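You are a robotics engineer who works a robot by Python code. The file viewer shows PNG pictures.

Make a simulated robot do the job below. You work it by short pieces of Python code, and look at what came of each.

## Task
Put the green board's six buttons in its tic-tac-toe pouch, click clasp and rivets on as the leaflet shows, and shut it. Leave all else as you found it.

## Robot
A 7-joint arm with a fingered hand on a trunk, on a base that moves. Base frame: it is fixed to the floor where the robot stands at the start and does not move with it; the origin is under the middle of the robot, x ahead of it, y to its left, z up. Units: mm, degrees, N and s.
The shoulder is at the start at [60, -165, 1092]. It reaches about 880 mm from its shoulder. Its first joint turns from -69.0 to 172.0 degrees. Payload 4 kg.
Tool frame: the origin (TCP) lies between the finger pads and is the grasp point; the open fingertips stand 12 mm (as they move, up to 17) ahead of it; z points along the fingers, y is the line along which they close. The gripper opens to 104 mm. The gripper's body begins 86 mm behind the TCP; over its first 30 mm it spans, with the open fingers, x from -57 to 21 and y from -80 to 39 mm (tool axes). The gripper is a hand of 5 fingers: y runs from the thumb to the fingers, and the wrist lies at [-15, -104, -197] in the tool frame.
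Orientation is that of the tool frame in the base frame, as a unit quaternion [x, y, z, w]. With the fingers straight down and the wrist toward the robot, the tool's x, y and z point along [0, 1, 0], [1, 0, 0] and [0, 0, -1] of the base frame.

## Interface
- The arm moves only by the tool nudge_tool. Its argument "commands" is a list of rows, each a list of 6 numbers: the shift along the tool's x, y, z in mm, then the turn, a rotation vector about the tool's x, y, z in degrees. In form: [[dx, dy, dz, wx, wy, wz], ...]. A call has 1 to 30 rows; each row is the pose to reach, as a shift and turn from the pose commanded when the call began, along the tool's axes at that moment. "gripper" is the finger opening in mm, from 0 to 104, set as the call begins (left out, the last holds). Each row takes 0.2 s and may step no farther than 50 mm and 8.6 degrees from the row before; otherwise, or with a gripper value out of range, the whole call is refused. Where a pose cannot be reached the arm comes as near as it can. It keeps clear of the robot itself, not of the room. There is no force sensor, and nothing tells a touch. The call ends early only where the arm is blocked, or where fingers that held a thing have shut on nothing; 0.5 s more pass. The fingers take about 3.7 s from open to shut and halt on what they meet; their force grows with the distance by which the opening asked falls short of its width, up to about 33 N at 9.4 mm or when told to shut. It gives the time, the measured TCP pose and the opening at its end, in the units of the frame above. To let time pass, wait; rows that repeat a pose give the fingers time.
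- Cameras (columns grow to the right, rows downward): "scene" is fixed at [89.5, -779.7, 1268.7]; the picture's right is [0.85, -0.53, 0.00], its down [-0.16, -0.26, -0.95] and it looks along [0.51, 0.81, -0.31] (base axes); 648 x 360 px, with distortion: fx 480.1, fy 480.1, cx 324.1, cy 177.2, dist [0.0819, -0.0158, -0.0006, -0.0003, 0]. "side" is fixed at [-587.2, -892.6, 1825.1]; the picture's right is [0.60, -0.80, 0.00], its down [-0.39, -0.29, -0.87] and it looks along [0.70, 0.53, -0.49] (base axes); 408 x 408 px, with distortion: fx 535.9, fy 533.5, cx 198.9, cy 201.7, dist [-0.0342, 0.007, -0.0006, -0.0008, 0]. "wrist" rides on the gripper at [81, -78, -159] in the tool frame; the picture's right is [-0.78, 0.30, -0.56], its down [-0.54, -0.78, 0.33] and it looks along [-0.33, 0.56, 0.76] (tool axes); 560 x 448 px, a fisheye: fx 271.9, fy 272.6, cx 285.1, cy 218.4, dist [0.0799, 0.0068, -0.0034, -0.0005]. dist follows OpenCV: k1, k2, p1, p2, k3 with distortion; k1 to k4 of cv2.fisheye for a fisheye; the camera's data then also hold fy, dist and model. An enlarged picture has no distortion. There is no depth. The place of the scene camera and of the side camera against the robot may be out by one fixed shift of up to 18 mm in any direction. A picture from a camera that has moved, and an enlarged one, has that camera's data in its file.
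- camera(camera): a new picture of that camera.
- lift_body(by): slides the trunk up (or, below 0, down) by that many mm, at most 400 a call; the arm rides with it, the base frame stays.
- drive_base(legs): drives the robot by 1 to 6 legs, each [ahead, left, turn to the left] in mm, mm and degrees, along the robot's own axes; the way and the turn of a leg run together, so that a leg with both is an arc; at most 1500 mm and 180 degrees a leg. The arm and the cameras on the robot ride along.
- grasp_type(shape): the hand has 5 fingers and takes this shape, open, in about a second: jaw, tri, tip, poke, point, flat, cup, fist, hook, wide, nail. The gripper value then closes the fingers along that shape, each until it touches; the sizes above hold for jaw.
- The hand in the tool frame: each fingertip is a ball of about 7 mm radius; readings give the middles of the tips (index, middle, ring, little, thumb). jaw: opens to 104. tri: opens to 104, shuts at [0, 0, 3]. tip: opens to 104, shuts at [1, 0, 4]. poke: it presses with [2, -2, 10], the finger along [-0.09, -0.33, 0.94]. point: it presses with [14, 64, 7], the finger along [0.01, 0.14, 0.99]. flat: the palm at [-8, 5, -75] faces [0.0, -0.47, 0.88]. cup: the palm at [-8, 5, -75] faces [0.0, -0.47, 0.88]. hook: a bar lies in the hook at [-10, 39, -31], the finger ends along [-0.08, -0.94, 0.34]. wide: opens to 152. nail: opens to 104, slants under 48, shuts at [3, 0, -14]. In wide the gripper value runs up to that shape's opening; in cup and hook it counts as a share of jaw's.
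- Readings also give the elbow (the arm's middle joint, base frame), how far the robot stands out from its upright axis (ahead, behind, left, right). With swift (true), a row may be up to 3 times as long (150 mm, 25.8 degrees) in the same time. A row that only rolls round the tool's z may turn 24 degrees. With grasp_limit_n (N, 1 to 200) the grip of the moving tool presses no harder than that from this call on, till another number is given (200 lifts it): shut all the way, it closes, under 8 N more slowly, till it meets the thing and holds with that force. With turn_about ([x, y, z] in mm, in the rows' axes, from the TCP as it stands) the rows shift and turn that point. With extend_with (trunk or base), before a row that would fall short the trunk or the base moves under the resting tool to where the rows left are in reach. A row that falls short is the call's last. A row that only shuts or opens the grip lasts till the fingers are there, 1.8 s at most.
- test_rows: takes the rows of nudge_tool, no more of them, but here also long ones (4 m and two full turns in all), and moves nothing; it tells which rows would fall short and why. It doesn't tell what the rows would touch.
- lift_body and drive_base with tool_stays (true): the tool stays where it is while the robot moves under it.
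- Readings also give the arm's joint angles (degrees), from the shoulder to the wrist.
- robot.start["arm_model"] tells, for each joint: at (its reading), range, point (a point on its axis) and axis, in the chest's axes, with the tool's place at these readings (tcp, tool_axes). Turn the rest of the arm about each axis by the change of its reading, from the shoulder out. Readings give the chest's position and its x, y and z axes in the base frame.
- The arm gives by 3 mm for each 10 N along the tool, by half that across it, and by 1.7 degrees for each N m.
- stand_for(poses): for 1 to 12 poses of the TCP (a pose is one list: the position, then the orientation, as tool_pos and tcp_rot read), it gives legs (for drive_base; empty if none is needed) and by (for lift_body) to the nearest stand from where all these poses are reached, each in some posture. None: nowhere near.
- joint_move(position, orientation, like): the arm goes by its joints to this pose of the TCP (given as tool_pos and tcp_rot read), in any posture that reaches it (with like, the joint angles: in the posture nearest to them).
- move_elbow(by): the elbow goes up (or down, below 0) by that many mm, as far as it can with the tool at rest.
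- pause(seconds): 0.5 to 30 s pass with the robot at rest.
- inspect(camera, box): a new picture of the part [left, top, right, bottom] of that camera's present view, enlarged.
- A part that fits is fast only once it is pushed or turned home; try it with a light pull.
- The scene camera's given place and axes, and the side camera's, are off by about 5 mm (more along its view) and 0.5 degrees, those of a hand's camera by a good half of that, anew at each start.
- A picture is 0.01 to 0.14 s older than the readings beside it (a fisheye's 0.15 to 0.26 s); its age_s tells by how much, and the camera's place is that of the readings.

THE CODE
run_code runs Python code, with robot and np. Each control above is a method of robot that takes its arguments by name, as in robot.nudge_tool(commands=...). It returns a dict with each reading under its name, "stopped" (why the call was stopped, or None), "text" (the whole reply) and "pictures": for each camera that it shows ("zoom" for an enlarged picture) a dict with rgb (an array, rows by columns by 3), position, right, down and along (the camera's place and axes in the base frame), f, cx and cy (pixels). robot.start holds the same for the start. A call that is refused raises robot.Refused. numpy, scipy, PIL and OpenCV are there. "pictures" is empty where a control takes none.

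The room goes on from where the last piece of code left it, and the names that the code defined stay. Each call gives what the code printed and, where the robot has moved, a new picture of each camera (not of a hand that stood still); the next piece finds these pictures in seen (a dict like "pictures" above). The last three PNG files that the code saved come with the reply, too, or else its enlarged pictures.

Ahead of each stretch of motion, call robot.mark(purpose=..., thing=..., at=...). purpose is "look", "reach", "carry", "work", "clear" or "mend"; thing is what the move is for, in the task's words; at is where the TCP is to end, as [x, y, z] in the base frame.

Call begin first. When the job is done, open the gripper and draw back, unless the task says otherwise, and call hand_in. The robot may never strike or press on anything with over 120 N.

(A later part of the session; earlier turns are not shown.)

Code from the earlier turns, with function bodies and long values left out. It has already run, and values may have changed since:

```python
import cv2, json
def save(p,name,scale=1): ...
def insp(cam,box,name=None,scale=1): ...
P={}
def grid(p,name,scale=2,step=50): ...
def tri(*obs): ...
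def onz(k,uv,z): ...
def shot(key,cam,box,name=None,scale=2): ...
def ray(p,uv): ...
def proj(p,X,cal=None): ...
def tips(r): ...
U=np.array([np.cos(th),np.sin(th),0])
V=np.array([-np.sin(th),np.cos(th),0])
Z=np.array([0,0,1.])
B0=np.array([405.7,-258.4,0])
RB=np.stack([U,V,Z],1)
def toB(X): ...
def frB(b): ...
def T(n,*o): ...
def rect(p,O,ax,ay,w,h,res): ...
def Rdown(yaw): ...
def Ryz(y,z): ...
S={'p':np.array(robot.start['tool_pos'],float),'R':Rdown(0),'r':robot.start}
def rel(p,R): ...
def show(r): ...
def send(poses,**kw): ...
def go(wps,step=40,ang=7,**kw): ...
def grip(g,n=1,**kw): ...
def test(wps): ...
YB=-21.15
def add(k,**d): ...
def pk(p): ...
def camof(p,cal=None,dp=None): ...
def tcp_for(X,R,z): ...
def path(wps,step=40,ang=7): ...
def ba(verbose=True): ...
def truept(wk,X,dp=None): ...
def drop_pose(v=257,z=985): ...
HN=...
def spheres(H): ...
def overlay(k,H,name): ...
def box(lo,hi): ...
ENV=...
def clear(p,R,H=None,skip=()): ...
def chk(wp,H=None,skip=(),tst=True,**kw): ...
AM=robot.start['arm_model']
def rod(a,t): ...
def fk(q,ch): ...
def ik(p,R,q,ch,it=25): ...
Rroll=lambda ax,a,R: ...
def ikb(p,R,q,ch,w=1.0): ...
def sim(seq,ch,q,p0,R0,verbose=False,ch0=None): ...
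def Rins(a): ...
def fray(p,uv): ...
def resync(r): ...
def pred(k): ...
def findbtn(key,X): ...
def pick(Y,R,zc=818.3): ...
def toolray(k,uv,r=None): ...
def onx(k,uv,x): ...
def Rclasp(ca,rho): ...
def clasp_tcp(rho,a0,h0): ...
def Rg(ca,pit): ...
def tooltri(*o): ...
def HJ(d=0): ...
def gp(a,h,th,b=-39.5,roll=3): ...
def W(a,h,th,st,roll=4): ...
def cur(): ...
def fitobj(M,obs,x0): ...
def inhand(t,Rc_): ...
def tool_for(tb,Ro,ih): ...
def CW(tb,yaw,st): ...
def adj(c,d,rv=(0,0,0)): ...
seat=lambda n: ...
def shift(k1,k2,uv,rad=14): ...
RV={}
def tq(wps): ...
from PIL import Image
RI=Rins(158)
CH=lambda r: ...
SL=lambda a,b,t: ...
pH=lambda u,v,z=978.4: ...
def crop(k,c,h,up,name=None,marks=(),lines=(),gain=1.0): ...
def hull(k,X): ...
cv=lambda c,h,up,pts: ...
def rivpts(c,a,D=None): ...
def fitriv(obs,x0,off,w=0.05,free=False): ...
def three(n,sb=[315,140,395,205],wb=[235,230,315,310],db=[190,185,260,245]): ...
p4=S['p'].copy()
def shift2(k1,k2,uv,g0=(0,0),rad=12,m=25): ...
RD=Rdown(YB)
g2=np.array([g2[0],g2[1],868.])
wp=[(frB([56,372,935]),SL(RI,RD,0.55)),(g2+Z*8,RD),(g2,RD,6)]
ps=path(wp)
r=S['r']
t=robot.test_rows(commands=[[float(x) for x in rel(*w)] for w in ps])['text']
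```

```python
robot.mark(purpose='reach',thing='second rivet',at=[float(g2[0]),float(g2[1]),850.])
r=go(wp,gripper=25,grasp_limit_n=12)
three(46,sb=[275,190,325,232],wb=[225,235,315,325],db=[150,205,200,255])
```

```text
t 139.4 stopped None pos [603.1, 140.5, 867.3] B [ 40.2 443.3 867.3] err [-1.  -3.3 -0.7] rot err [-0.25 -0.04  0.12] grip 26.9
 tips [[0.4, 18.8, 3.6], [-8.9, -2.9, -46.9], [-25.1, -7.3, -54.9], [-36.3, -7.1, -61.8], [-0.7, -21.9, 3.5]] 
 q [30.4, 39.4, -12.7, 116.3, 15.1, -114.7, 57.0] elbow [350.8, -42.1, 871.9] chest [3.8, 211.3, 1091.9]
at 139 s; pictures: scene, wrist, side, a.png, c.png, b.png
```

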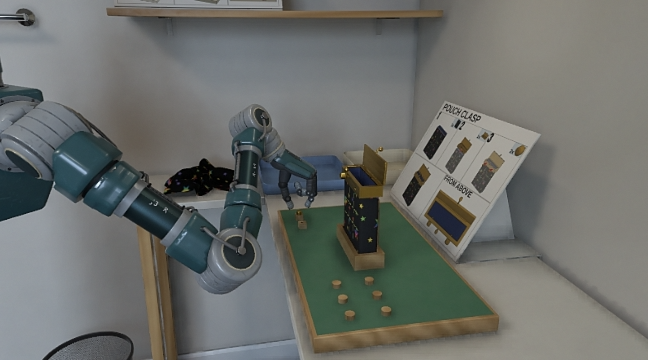

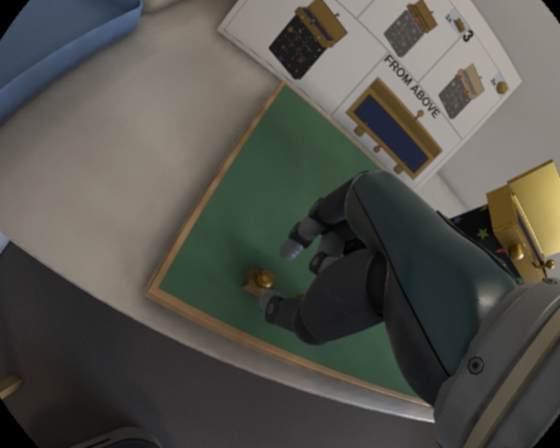

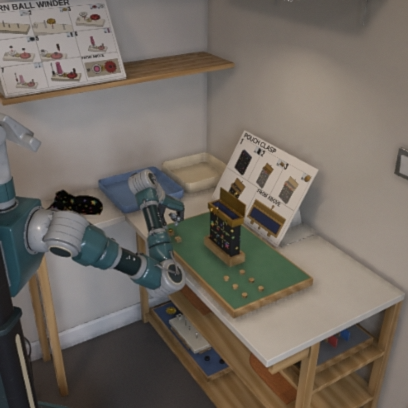

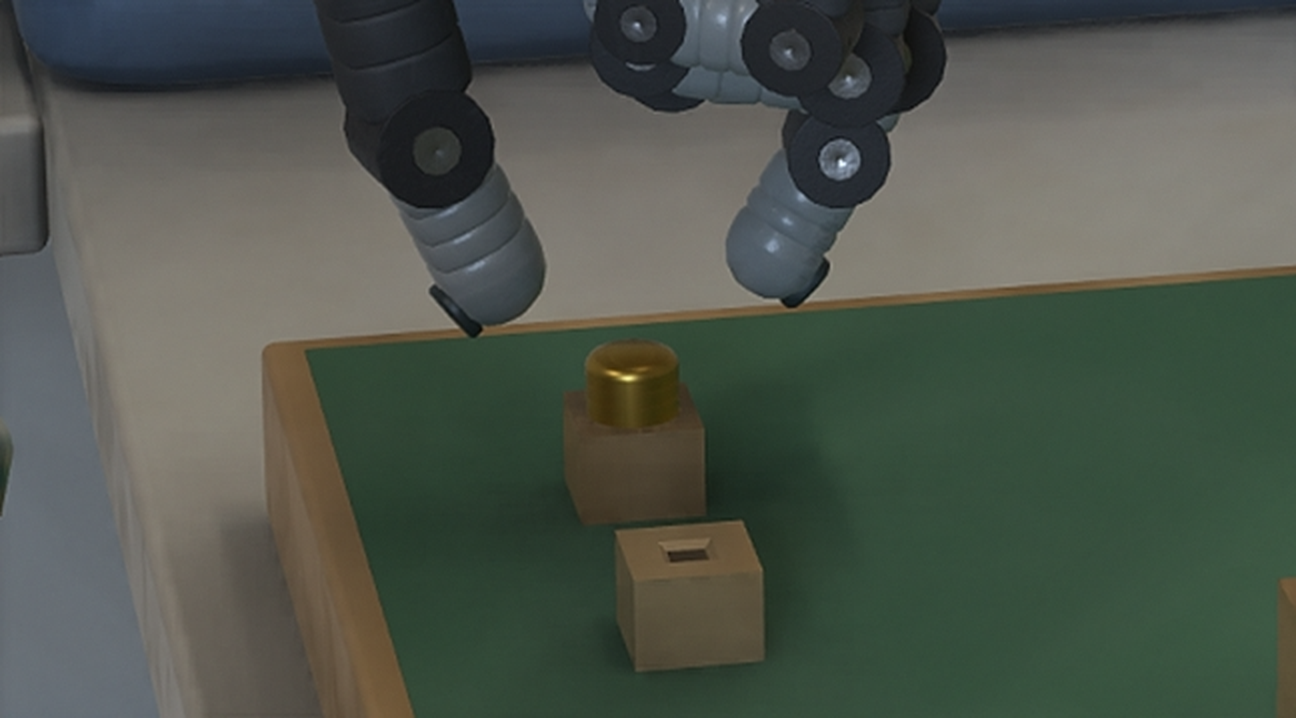

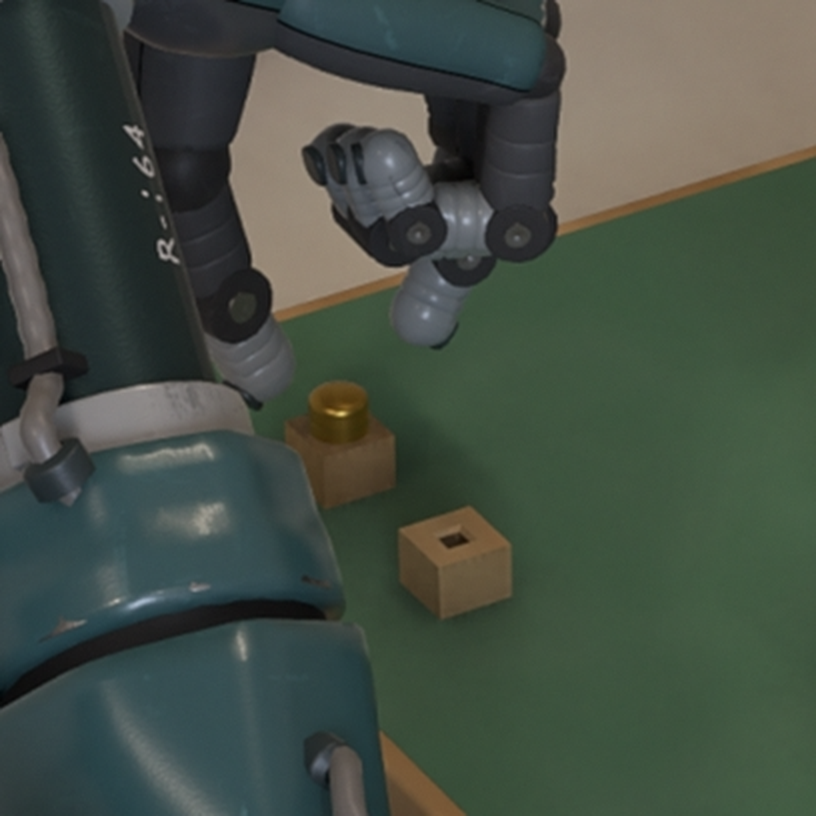

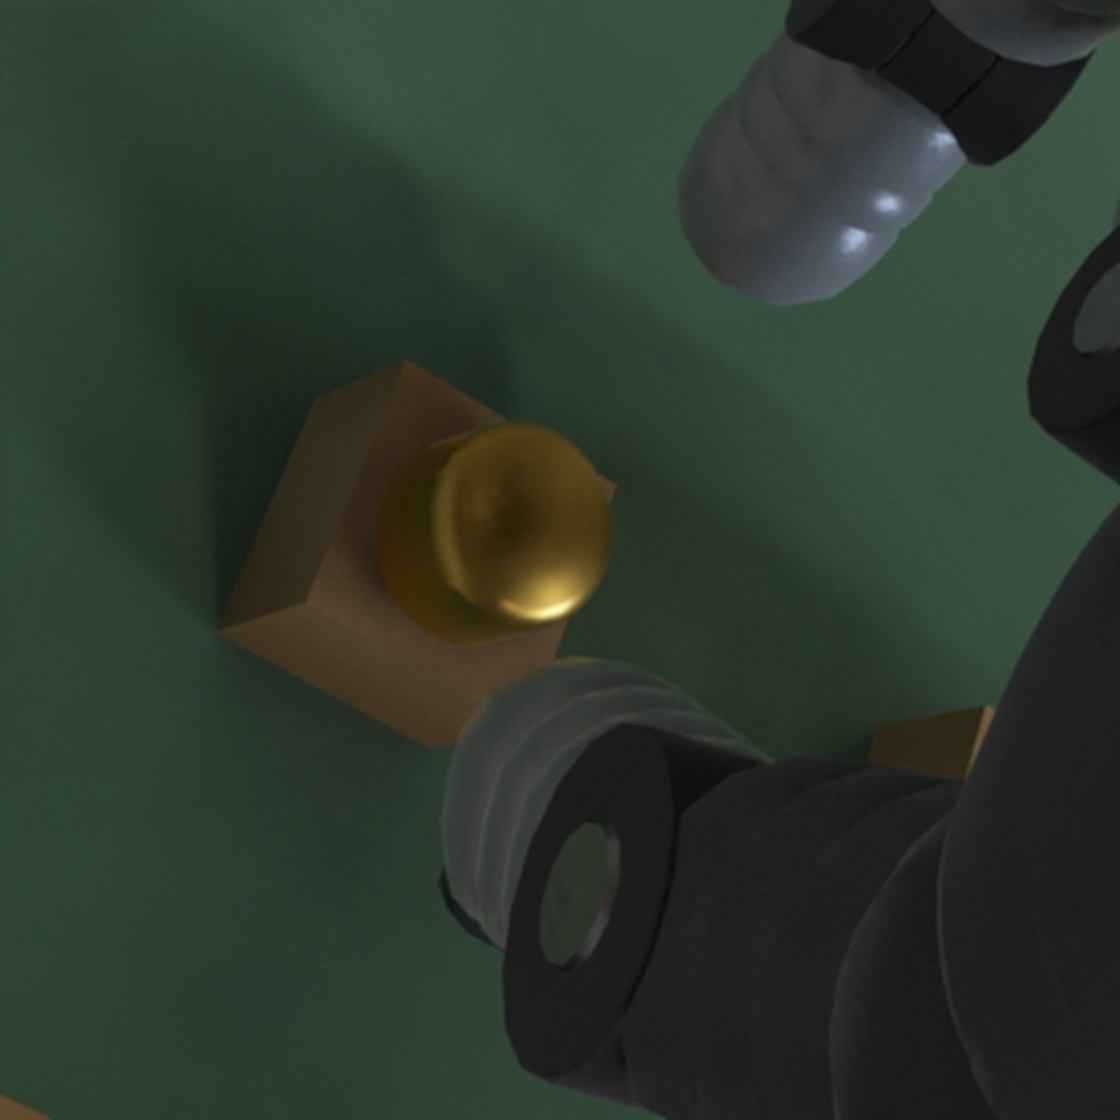

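```python
hd=T('head top',('s46',(632,356)),('w46',(529,520)),('d46',(338,395)))
ix=T('index',('s46',(774,251)),('w46',(787,196)),('d46',(422,316)))
th=T('thumb',('s46',(490,269)),('d46',(259,365)),('w46',(582,812)))
print('mid',toB((ix+th)/2),'d',((hd-(ix+th)/2)@RB).round(1))
print('elbow',toB(r['elbow']))
print('tool head',tooltri(('w46',(529,520)),('s46',(632,356))), 'ix',tooltri(('w46',(787,196)),('s46',(774,251))))
for z in (16,17,18,19,20):
    o,d=toolray('w46',(529,520));print(z,(o+d*(z-o[2])/d[2]).round(2))
# r1 as held
for z in (-3,-2,-1,0,1):
    o,d=toolray('w37',(672,585));print('r1',z,(o+d*(z-o[2])/d[2]).round(2))
o,d=toolray('w46',(787,196));print('index',(o+d*(3.5-o[2])/d[2]).round(2))
test([(S['p']-Z*18+V*1,RD)])
print(AM['joints'] if 'joints' in AM else AM.keys())
```

```text
head top [603.3 144.1 848.9] [ 39.1 446.7 848.9] [0.2, 0.1, 0.2]
index [621.3 135.1 863.7] [ 59.1 444.8 863.7] [0.2, 0.7, 0.5]
thumb [584.1 149.1 864.2] [ 19.4 444.4 864.2] [0.2, 0.3, 0.1]
mid [ 39.2 444.6 864. ] d [ -0.2   2.1 -15.1]
elbow [-129.2  181.9  871.9]
tool head (array([ 3.4, -1.1, 18.5]), [0.1, 0.1]) ix (array([ 1.4, 19.2,  3.6]), [0.4, 0.4])
16 [ 4.52 -2.17 16.  ]
17 [ 4.07 -1.76 17.  ]
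18 [ 3.62 -1.35 18.  ]
19 [ 3.17 -0.94 19.  ]
20 [ 2.72 -0.53 20.  ]
r1 -3 [ 2.27  0.97 -3.  ]
r1 -2 [ 1.75  1.44 -2.  ]
r1 -1 [ 1.24  1.92 -1.  ]
r1 0 [0.72 2.39 0.  ]
r1 1 [0.21 2.86 1.  ]
index [ 1.36 19.64  3.5 ]
every row is in reach
fingertips at the last pose, as now bent (base frame): [[622.0, 137.0, 846.0], [598.0, 137.0, 896.0], [588.0, 124.0, 904.0], [583.0, 114.0, 911.0], [584.0, 152.0, 846.0]]
dict_keys(['at', 'range', 'point', 'axis', 'slides', 'tcp', 'tool_axes'])
at 139 s; pictures: scene, wrist, side
```

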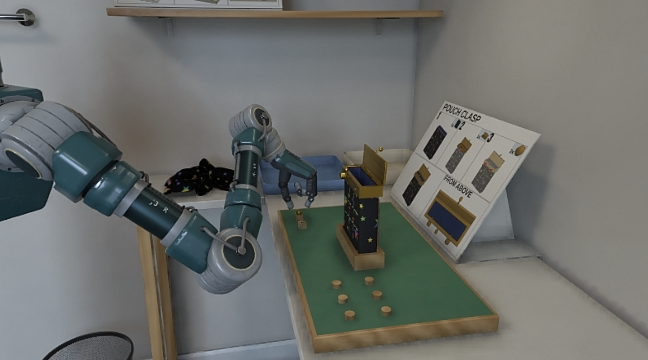

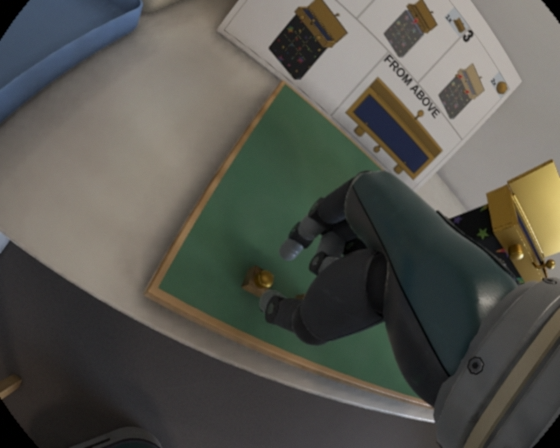

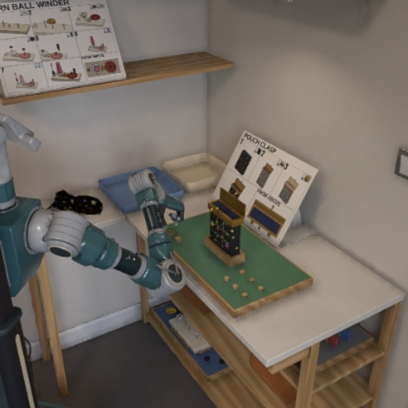

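```python
pg=S['p']-Z*18+V*0.8
r=go([(pg+Z*3,RD,8),(pg,RD,3)])
three(47,sb=[275,190,325,232],wb=[225,235,315,325],db=[150,205,200,255])
print('elbow',toB(r['elbow']))
print(shift2('w46','w47',(529,520),(150,-60),rad=45,m=25))
```

```text
t 140.4 stopped None pos [604.4, 143.0, 847.2] B [ 40.5 446.1 847.2] err [-0.  -1.5 -2.8] rot err [-0.25 -0.04  0.12] grip 26.9
 tips [[0.4, 18.8, 3.6], [-8.9, -2.9, -46.9], [-25.1, -7.3, -54.9], [-36.3, -7.1, -61.8], [-0.7, -21.9, 3.5]] 
 q [27.9, 39.1, -13.0, 115.6, 13.8, -112.1, 57.8] elbow [341.2, -44.6, 867.0] chest [3.8, 211.4, 1091.9]
elbow [-137.3  176.1  867. ]
(array([188.  , -39.25]), 0.94)
at 140 s; pictures: scene, wrist, side, a.png, c.png, b.png
```

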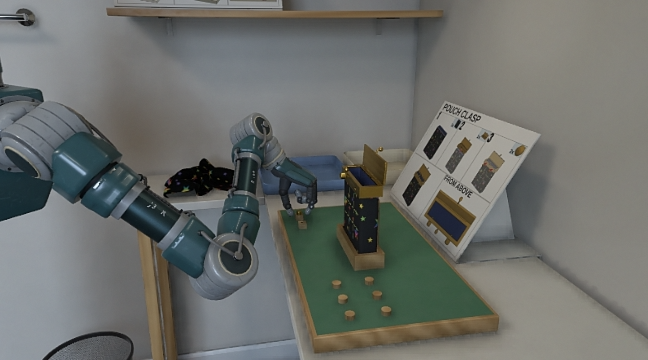

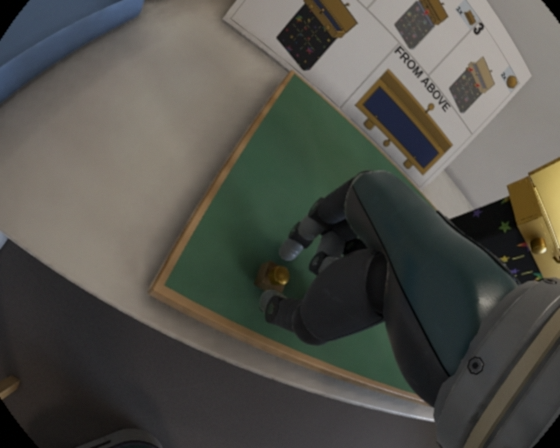

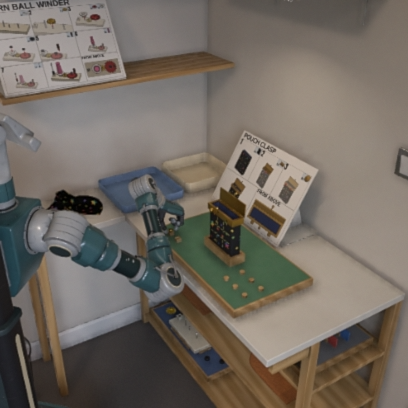

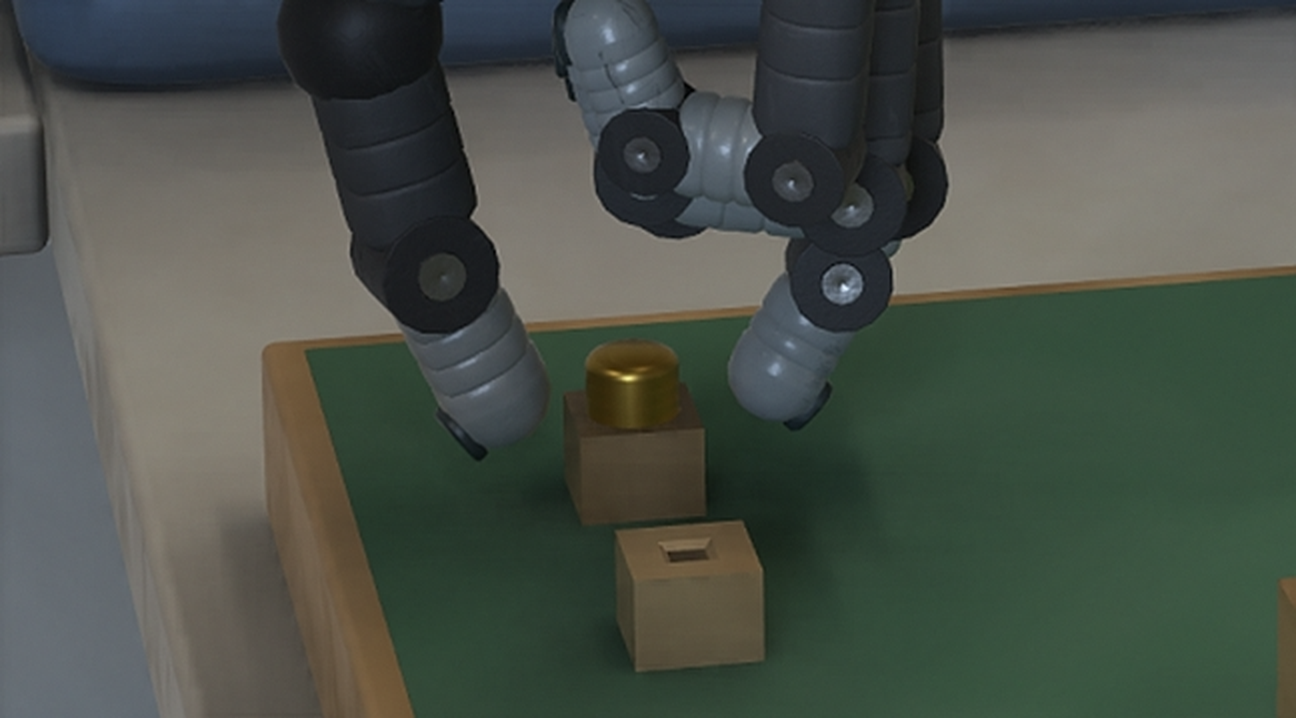

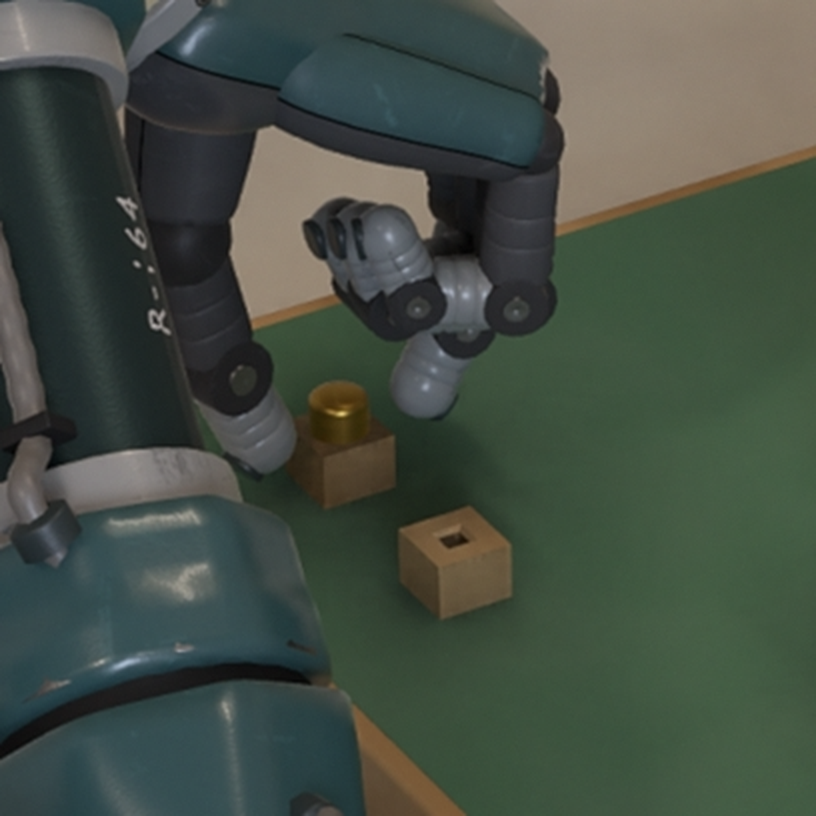

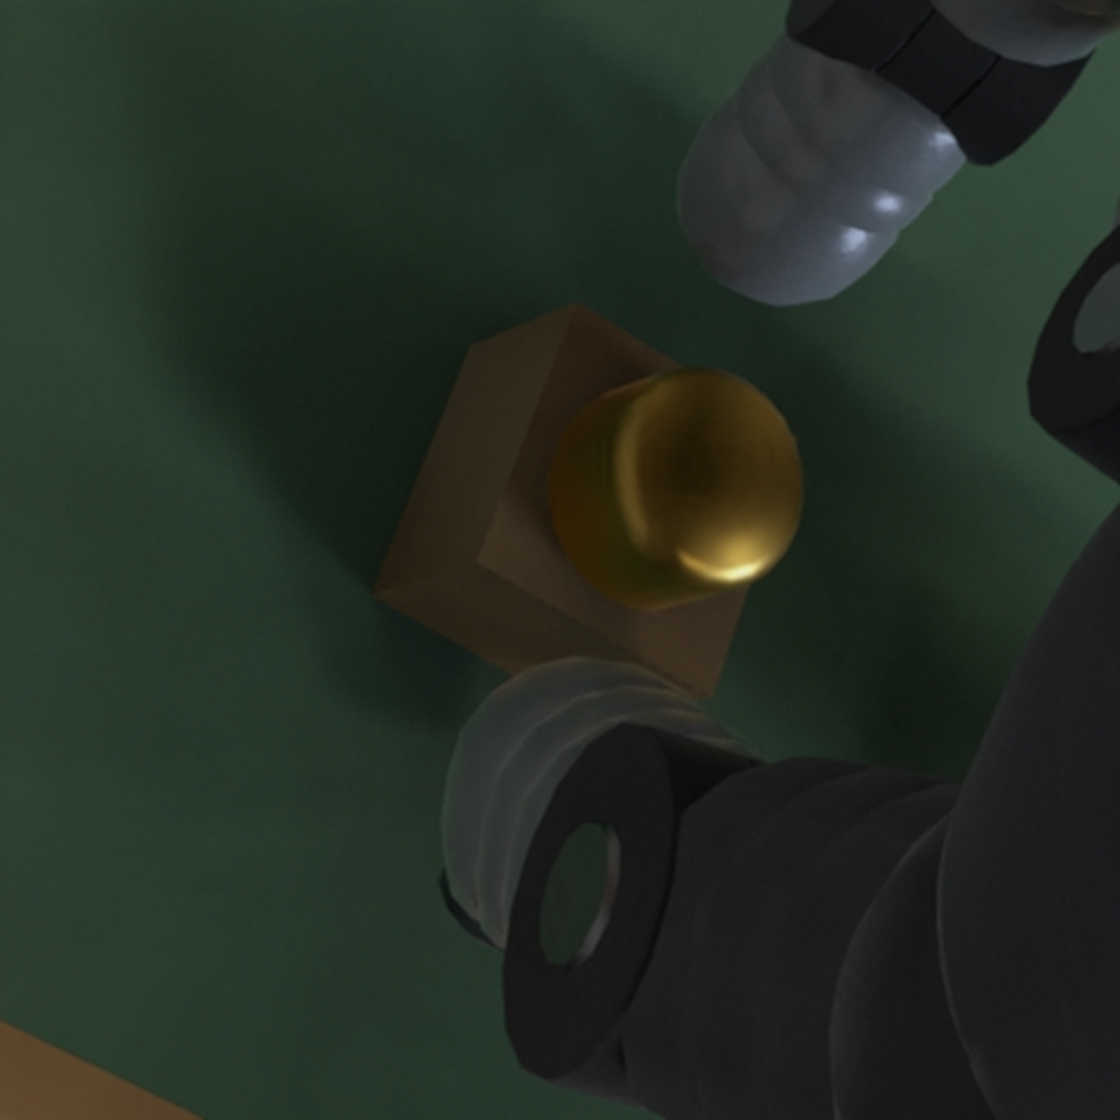

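```python
a1=shift2('s46','s47',(774,251),(2,122),rad=20,m=8);a2=shift2('d46','d47',(422,316),(0,70),rad=12,m=8);print(a1,a2)
b1=shift2('s46','s47',(838,158),(4,126),rad=20,m=8);b2=shift2('d46','d47',(517,234),(0,74),rad=12,m=8);print(b1,b2)
ix=T('index',('s47',(776,373)),('d47',(422,387)))
th=T('thumb',('s47',(494,391)),('d47',(261,437)))
print('d',((hd-(ix+th)/2)@RB).round(1))
for z in (-1,0,1,2):
    o,d=toolray('w47',(717,475));print(z,(o+d*(z-o[2])/d[2]).round(2))
```

```text
(array([  3.75, 123.75]), 0.76) (array([ 0.  , 71.75]), 0.98)
(array([  2.75, 124.5 ]), 0.98) (array([-0.75, 74.25]), 0.97)
index [622.3 137.  844.5] [ 59.3 446.9 844.5] [0.0, 0.0]
thumb [585.2 150.6 845.3] [ 19.8 446.2 845.3] [0.1, 0.1]
d [-0.5  0.1  4. ]
-1 [ 1.15 -1.86 -1.  ]
0 [ 0.63 -1.4   0.  ]
1 [ 0.11 -0.94  1.  ]
2 [-0.4  -0.48  2.  ]
at 140 s; pictures: none, as the robot has not moved
```

```python
r=grip(0,1,grasp_limit_n=12)
hv2=216.9
robot.mark(purpose='carry',thing='second rivet to the right hole of the clasp',at=[float(x) for x in pH(101,hv2)])
r=go([(pg+Z*13,RD,4.5),(pg+Z*24-V*2,RD,10)])
three(48,sb=[275,185,325,227],db=[150,200,200,250])
print('elbow',toB(r['elbow']))
for mid in [(frB([68,345,935]),0.42),(frB([62,350,940]),0.5)]:
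    wp=[(mid[0],SL(RD,RI,mid[1])),(pH(80,hv2),RI),(pH(86,hv2),RI,4)]
    ps=path(wp)
    print(sim([(str(i),p,R) for i,(p,R) in enumerate(ps)],CH(r),np.array(r['joint angles']),S['p'],S['R']))
    print(min(clear(p,R,HN,('r2',))[0][1][0] for p,R in ps))
    t=robot.test_rows(commands=[[float(x) for x in rel(*w)] for w in ps])['text'];print(t[:160])
```

```text
t 142.1 stopped None pos [604.4, 143.6, 849.5] B [ 40.3 446.6 849.5] err [-0.  -0.9 -0.5] rot err [-0.35 -0.1   0.12] grip 8.5
 tips [[1.3, 9.7, 4.2], [-9.5, -3.6, -51.2], [-26.0, -7.4, -58.9], [-35.5, -8.2, -64.7], [-0.1, -13.6, 2.5]] 
 q [28.1, 39.0, -13.1, 115.7, 13.8, -112.2, 57.8] elbow [338.8, -40.6, 865.0] chest [3.8, 211.2, 1091.9]
t 143.6 stopped None pos [603.4, 142.0, 874.0] B [ 39.9 444.8 874. ] err [-0.3 -0.7 -0. ] rot err [-0.35 -0.1   0.12] grip 8.5
 tips [[1.5, 8.6, 4.1], [-7.6, -2.3, -58.6], [-24.7, -3.5, -64.9], [-37.1, -4.5, -70.1], [-0.5, -13.2, 1.4]] 
 q [31.2, 39.2, -12.5, 116.4, 15.0, -115.7, 56.6] elbow [353.4, -41.2, 874.0] chest [3.8, 211.4, 1091.8]
elbow [-127.1  183.7  874. ]
[('0', 0, 19), ('1', 0, 19), ('2', 0, 15), ('3', 0, 12), ('4', 0, 9), ('5', 0, 7), ('6', 0, 5), ('7', 0, 4), ('8', 0, 5), ('9', 0, 6), ('10', 0, 9), ('11', 0, 13), ('12', 0, 17), ('13', 0, 18), ('14', 0, 19)]
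20.8
every row is in reach
fingertips at the last pose, as now bent (base frame): [[568.0, -85.0, 986.0], [505.0, -74.0, 979.0], [494.0, -87.0, 984.0], [485.0, -96.0
[('0', 0, 19), ('1', 0, 18), ('2', 0, 16), ('3', 0, 12), ('4', 0, 9), ('5', 0, 7), ('6', 0, 5), ('7', 0, 5), ('8', 0, 5), ('9', 0, 6), ('10', 0, 9), ('11', 0, 13), ('12', 0, 17), ('13', 0, 19), ('14', 0, 20)]
26.3
every row is in reach
fingertips at the last pose, as now bent (base frame): [[568.0, -85.0, 986.0], [505.0, -74.0, 979.0], [494.0, -87.0, 984.0], [485.0, -96.0
at 144 s; pictures: scene, wrist, side, a.png, c.png, b.png
```

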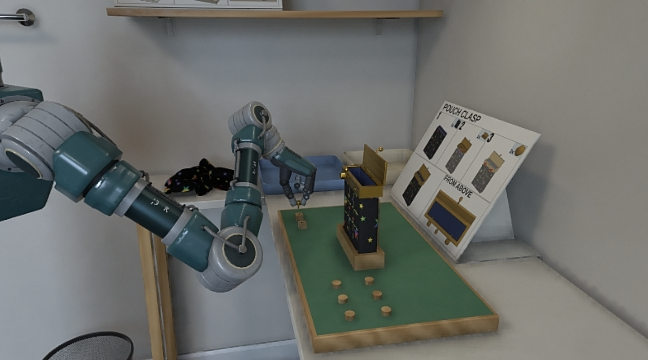

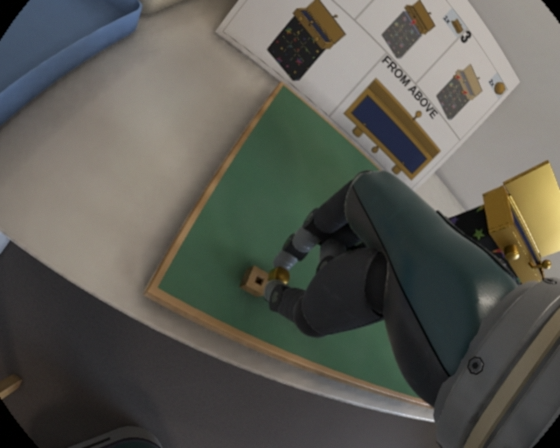

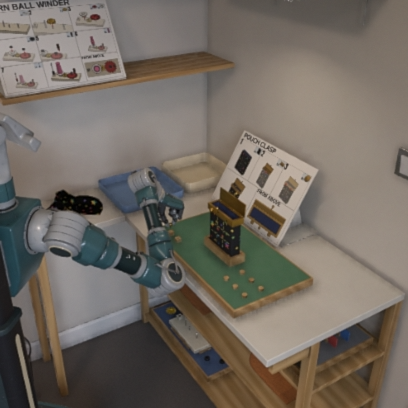

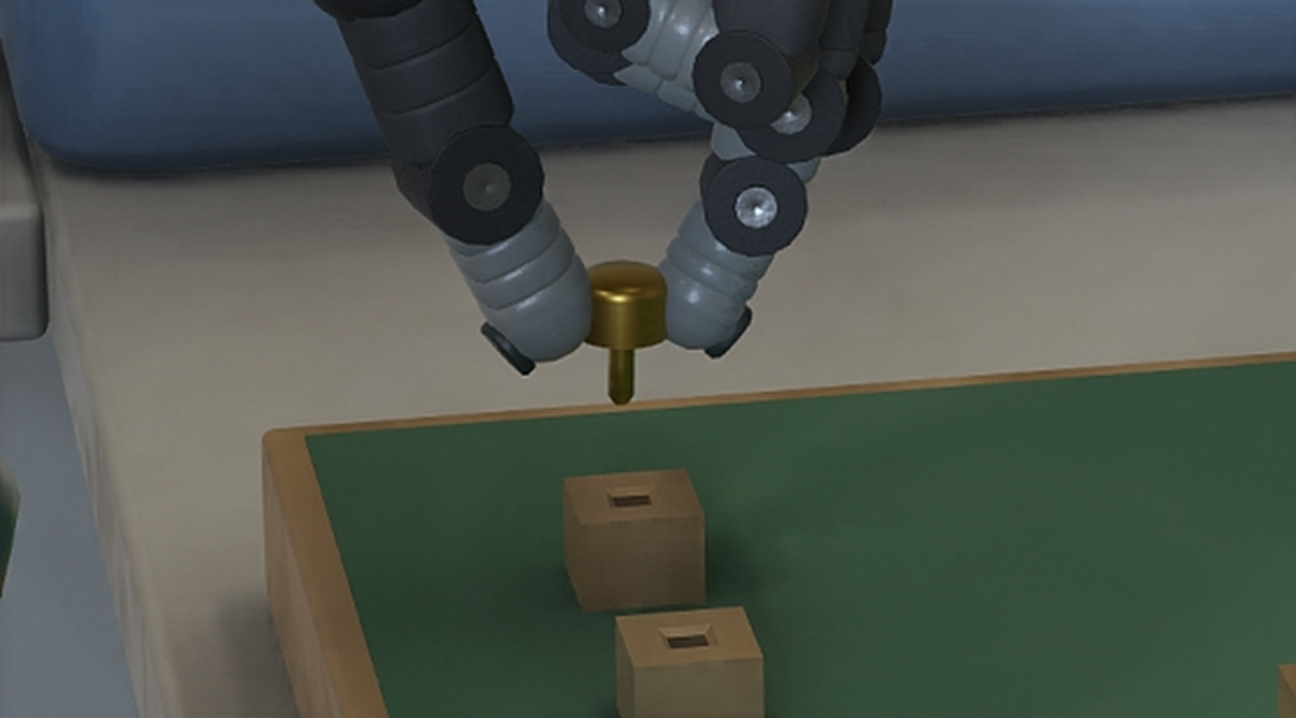

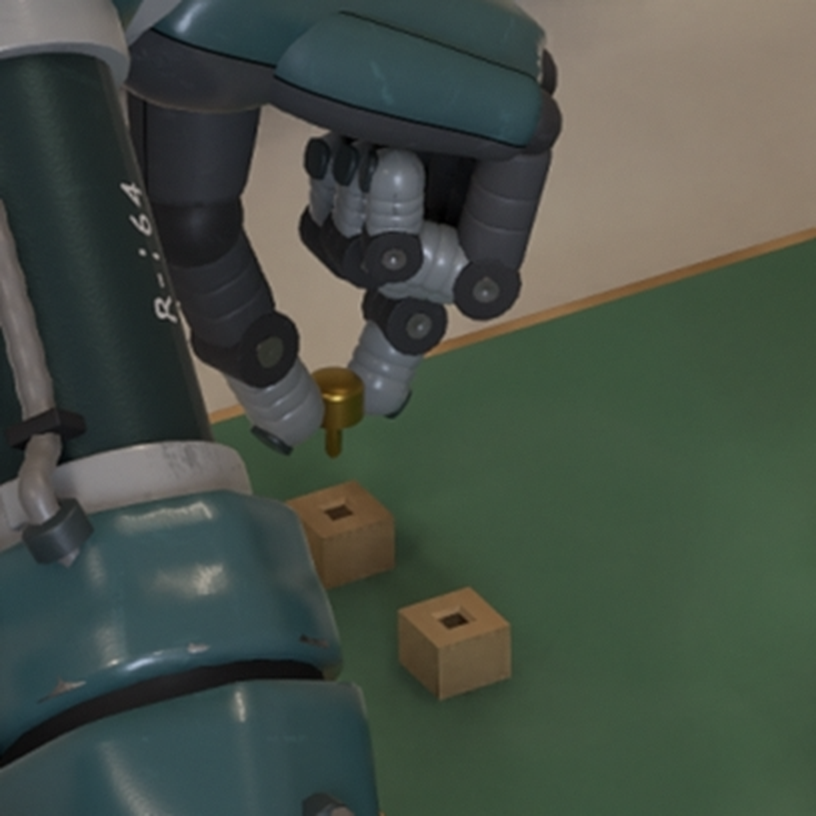

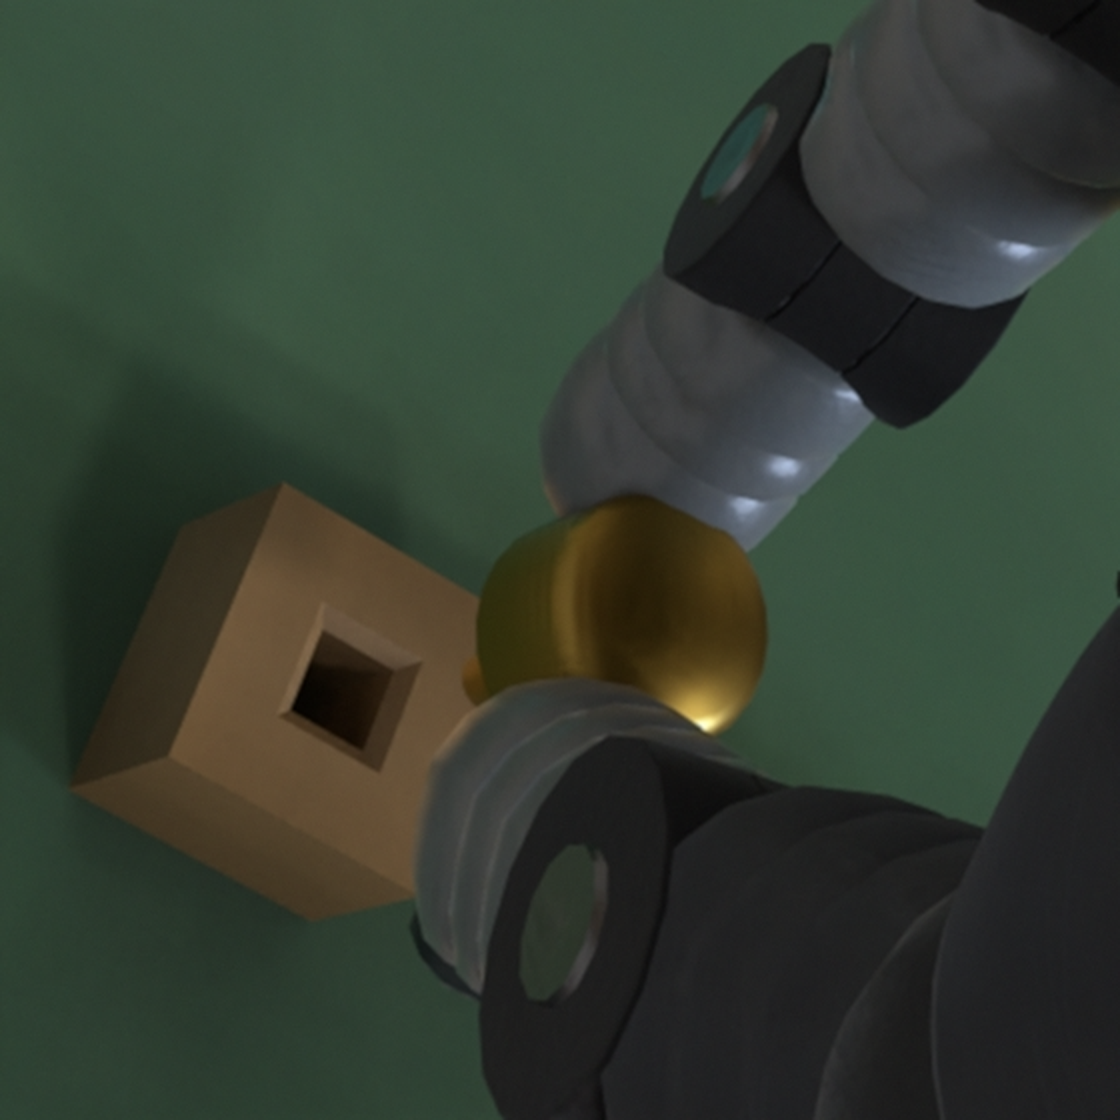

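```python
ENV['rivL']=(np.array([107,296.8,978.7]),np.eye(3),np.array([6,7,7]))
print(ENV['clasp'],B0)
HRV=list(HN)+[((0.5,-1,0),(0.5,-1,18),3),((1,10,3),(1,-12,3),9)]
dq=RI.apply([0,1.6,0])+V*0.5+Z*0.7
wp=[(frB([58,350,940]),SL(RD,RI,0.5)),(pH(78,hv2+3)+dq,RI),(pH(86,hv2)+dq,RI,4)]
ps=path(wp)
_=sim([(str(i),p,R) for i,(p,R) in enumerate(ps)],CH(r),np.array(r['joint angles']),S['p'],S['R'],verbose=True)
cl=[clear(p,R,HRV,('r2',))[0] for p,R in ps];print([(c[0],c[1][0]) for c in cl])
t=robot.test_rows(commands=[[float(x) for x in rel(*w)] for w in ps])['text'];print(t[:60])
```

```text
(array([133.7, 256.9, 980.4]), array([[1., 0., 0.],
       [0., 1., 0.],
       [0., 0., 1.]]), array([22.3, 70.2, 10.5])) [ 405.7 -258.4    0. ]
0 0.0 19 [ 71.  69. -72. 120.  41. -96.  90.] elbow [ -72.  100. 1055.] wrist [ -83.  420. 1070.]
1 0.0 18 [ 74.  72. -77. 125.  35. -97.  91.] elbow [ -76.   89. 1064.] wrist [-100.  409. 1066.]
2 0.0 15 [ 77.  74. -82. 129.  28. -97.  92.] elbow [ -81.   77. 1070.] wrist [-116.  395. 1059.]
3 0.0 12 [ 78.  77. -86. 132.  21. -97.  92.] elbow [ -87.   64. 1075.] wrist [-129.  381. 1049.]
4 0.0 9 [ 78.  80. -89. 135.  13. -97.  92.] elbow [ -95.   50. 1077.] wrist [-140.  365. 1038.]
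5 0.0 7 [ 76.  83. -92. 137.   4. -97.  91.] elbow [-104.   34. 1078.] wrist [-148.  348. 1024.]
6 0.0 5 [ 74.  86. -94. 139.  -6. -96.  92.] elbow [-116.   19. 1080.] wrist [-154.  329. 1009.]
7 0.0 4 [ 72.  90. -96. 140. -16. -94.  93.] elbow [-130.    0. 1085.] wrist [-157.  306.  993.]
8 0.0 4 [ 69.  95. -99. 140. -27. -91.  95.] elbow [-149.  -20. 1093.] wrist [-157.  279.  976.]
9 0.0 5 [  66.   99. -101.  139.  -38.  -89.   99.] elbow [-168.  -37. 1104.] wrist [-155.  250.  960.]
10 0.0 7 [  64.  103. -104.  137.  -48.  -89.  104.] elbow [-183.  -48. 1114.] wrist [-149.  221.  943.]
11 0.0 11 [  61.  104. -106.  133.  -58.  -90.  108.] elbow [-190.  -53. 1120.] wrist [-141.  196.  924.]
12 0.0 15 [  60.  104. -108.  129.  -65.  -93.  112.] elbow [-190.  -53. 1121.] wrist [-130.  177.  905.]
13 0.0 19 [  61.  103. -111.  125.  -71.  -95.  113.] elbow [-186.  -50. 1116.] wrist [-118.  167.  890.]
14 0.0 20 [  61.  103. -111.  124.  -70.  -95.  114.] elbow [-186.  -50. 1116.] wrist [-115.  165.  890.]
15 0.0 20 [  61.  103. -111.  124.  -70.  -95.  114.] elbow [-186.  -50. 1116.] wrist [-111.  164.  890.]
[('r1', 30.3), ('r1', 28.9), ('r1', 35.7), ('r1', 46.6), ('clasp', 51.7), ('rivL', 48.3), ('clasp', 44.6), ('clasp', 36.0), ('rivL', 22.2), ('rivL', 19.0), ('clasp', 22.7), ('clasp', 18.5), ('clasp', 15.0), ('clasp', 11.6), ('clasp', 8.1), ('clasp', 4.4)]
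every row is in reach
fingertips at the last pose, as now be
at 144 s; pictures: scene, wrist, side
```

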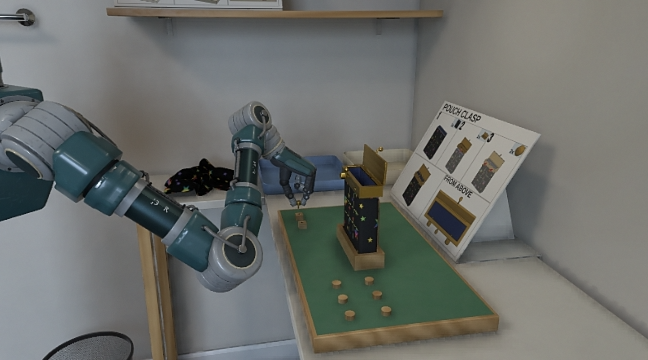

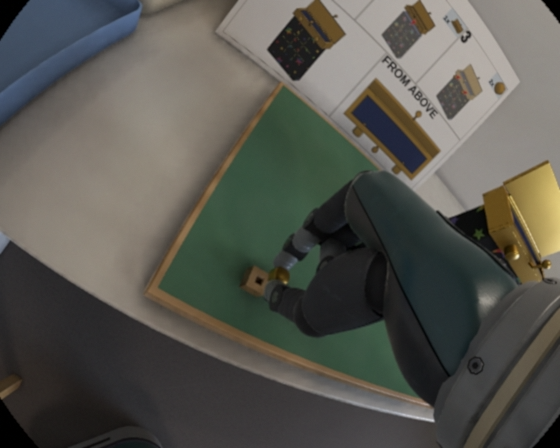

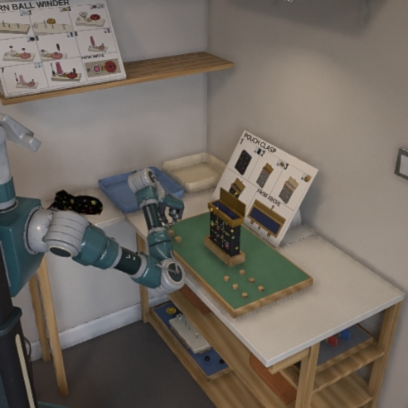

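```python
r=go(wp)
three(49)
print('elbow',toB(r['elbow']))
for uv in [(646,535),(928,103),(730,275),(950,626)]: print(shift('s37','s49',uv))
```

```text
t 147.7 stopped None pos [563.3, -86.9, 981.6] B [ 85.1 216.8 981.6] err [-1.1 -0.3  0.8] rot err [-0.31 -0.17  0.07] grip 6.4
 tips [[1.2, 10.3, 4.7], [-7.6, -2.3, -58.6], [-25.2, -4.2, -65.9], [-36.9, -5.7, -70.8], [2.2, -11.4, 3.0]] 
 q [-49.3, 44.2, 31.8, 124.1, -90.6, -50.2, 105.6] elbow [71.0, -203.0, 927.2] chest [1.2, 209.9, 1092.5]
elbow [-332.1  -69.1  927.2]
(array([ 3.25, -1.25]), 0.94)
(array([ 5.75, -0.25]), 1.0)
(array([ 2.75, -1.25]), 0.97)
(array([ 3. , -1.5]), 0.99)
at 148 s; pictures: scene, wrist, side, a.png, c.png, b.png
```

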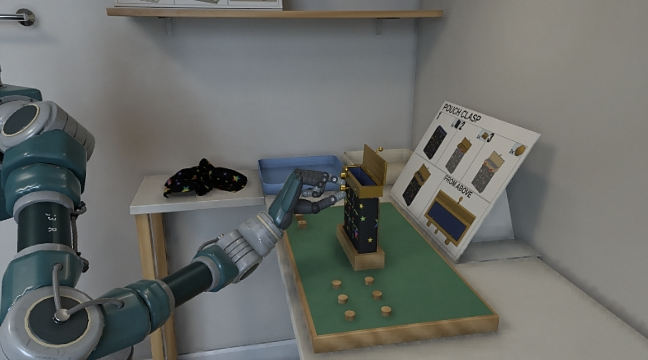

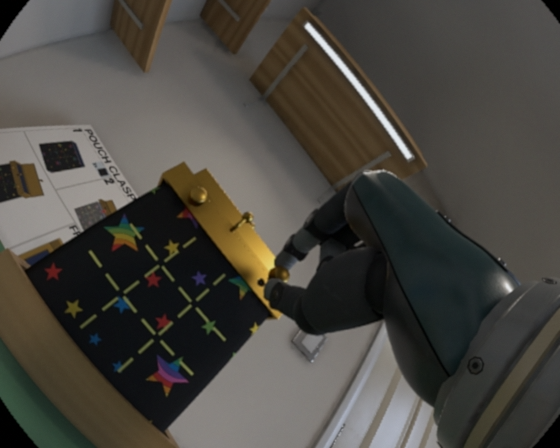

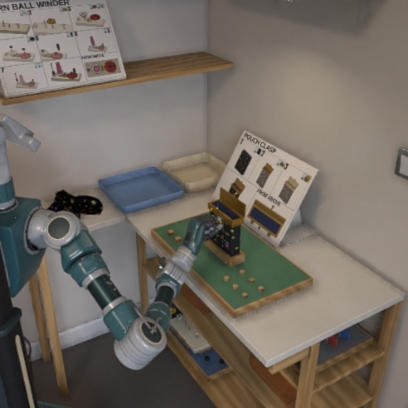

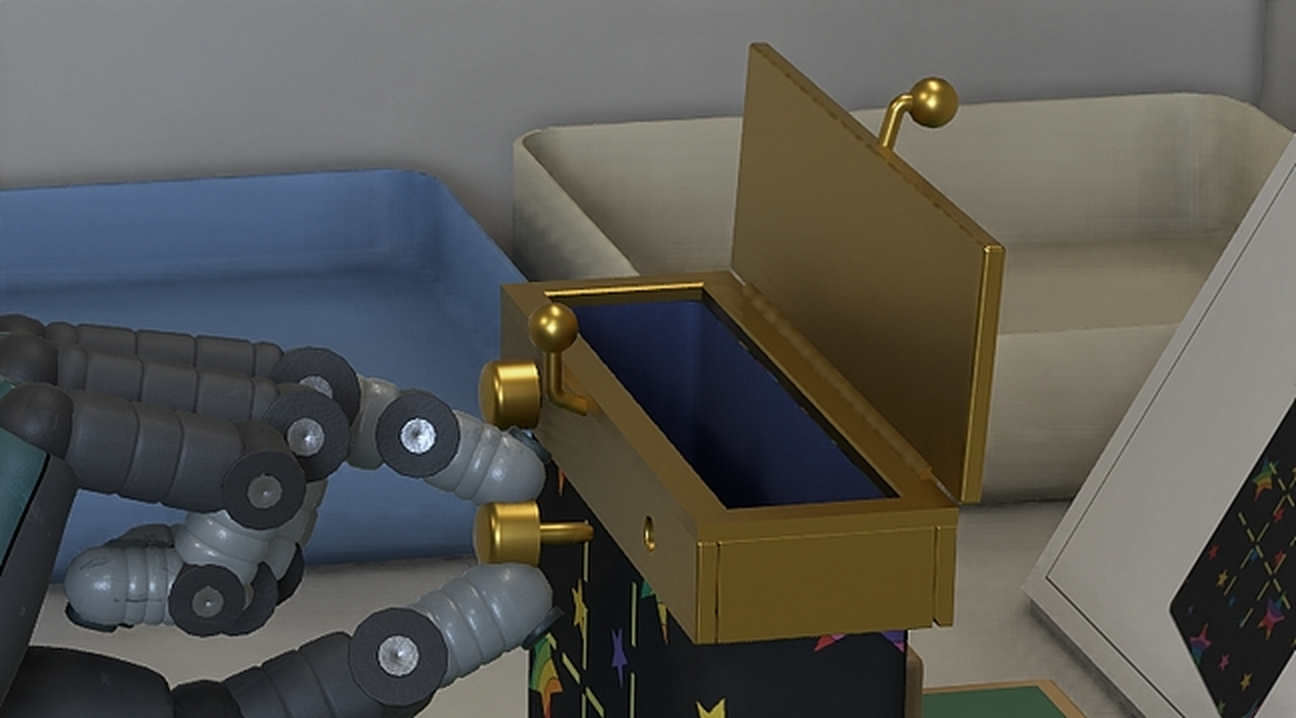

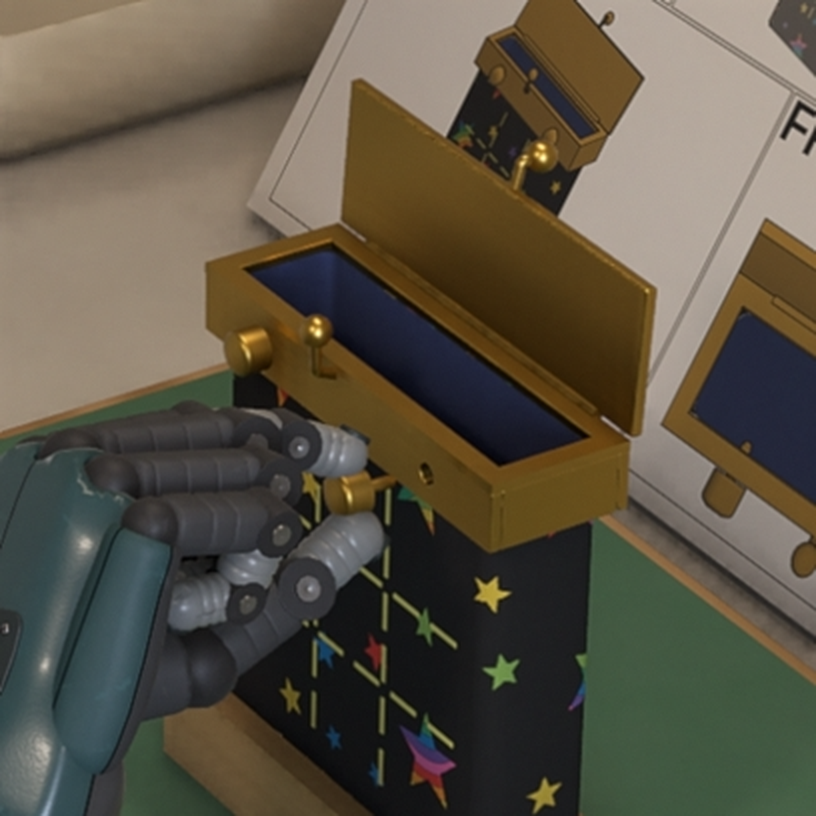

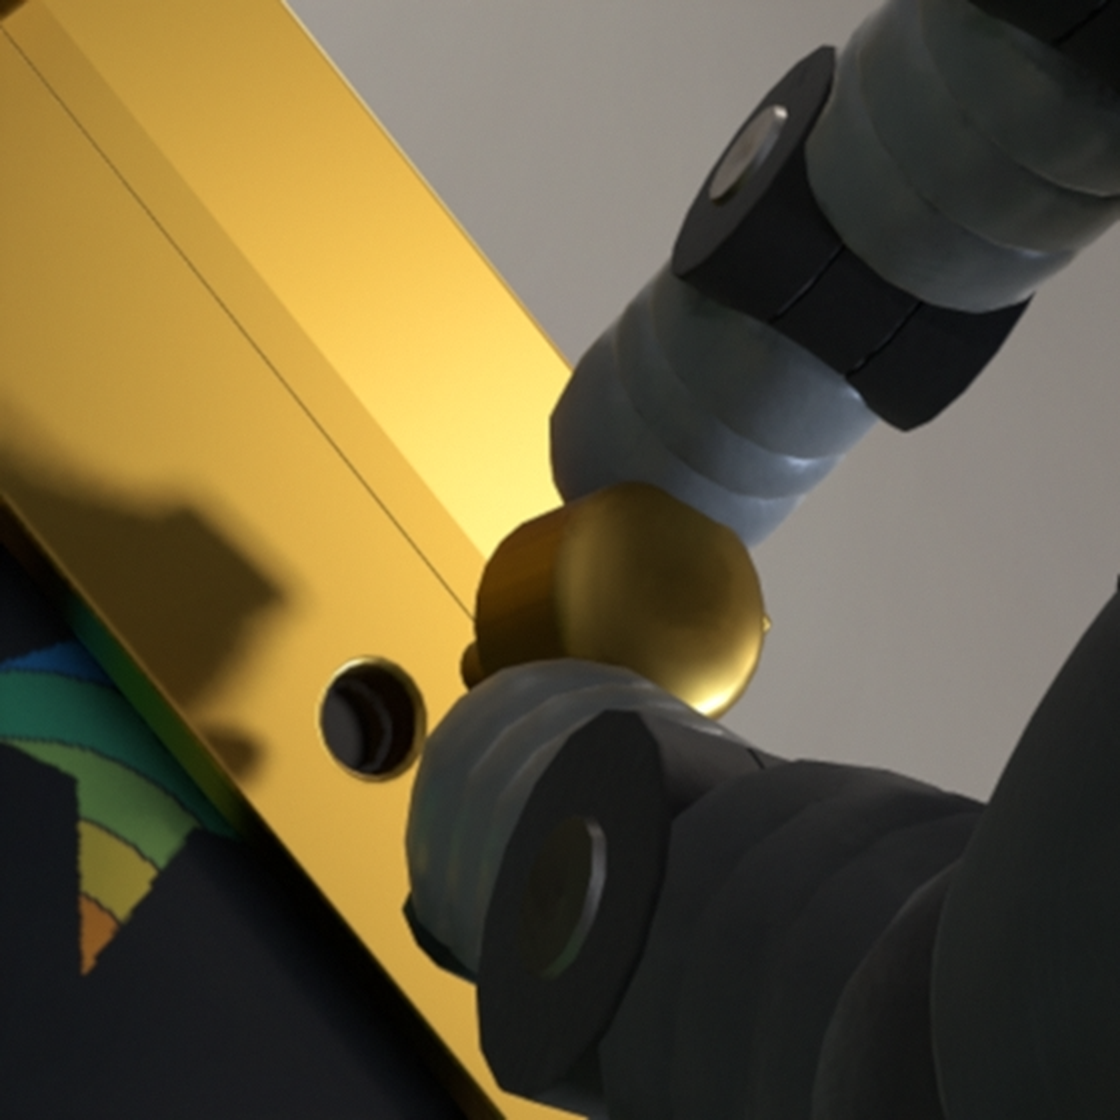

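```python
ho={'s49':(649.3,533.7),'w49':(371.5,718.5),'d49':(426,474)}
H2=T('hole',*ho.items())
off={k:np.array(v)-proj(k,H2) for k,v in ho.items()}
tp=T('tip',('s49',np.array((593,531))-off['s49']),('w49',np.array((475,664))-off['w49']),('d49',np.array((397,480))-off['d49']))
tp2=T('top',('s49',np.array((480,535))-off['s49']),('w49',np.array((668,598))-off['w49']),('d49',np.array((336,496))-off['d49']))
ims=[]
for k,cc,h,up in [('s49',(565,535),100,3),('d49',(380,485),60,5),('w49',(545,640),250,1.2)]:
    ims.append(crop(k,cc,h,up,lines=[proj(k,[H2,H2-U*30])+off[k]],marks=[proj(k,tp)+off[k],proj(k,tp2)+off[k]],gain=1.3))
Image.fromarray(np.hstack(ims)).save('a.png')
```

```text
hole [588.8 -97.1 979.1] [112.6 216.5 979.1] [0.2, 0.2, 0.2]
tip [579.8 -93.6 980.5] [102.9 216.5 980.5] [0.2, 0.5, 0.4]
top [562.  -86.4 981. ] [ 83.7 216.8 981. ] [0.4, 0.2, 0.4]
at 148 s; pictures: a.png
```

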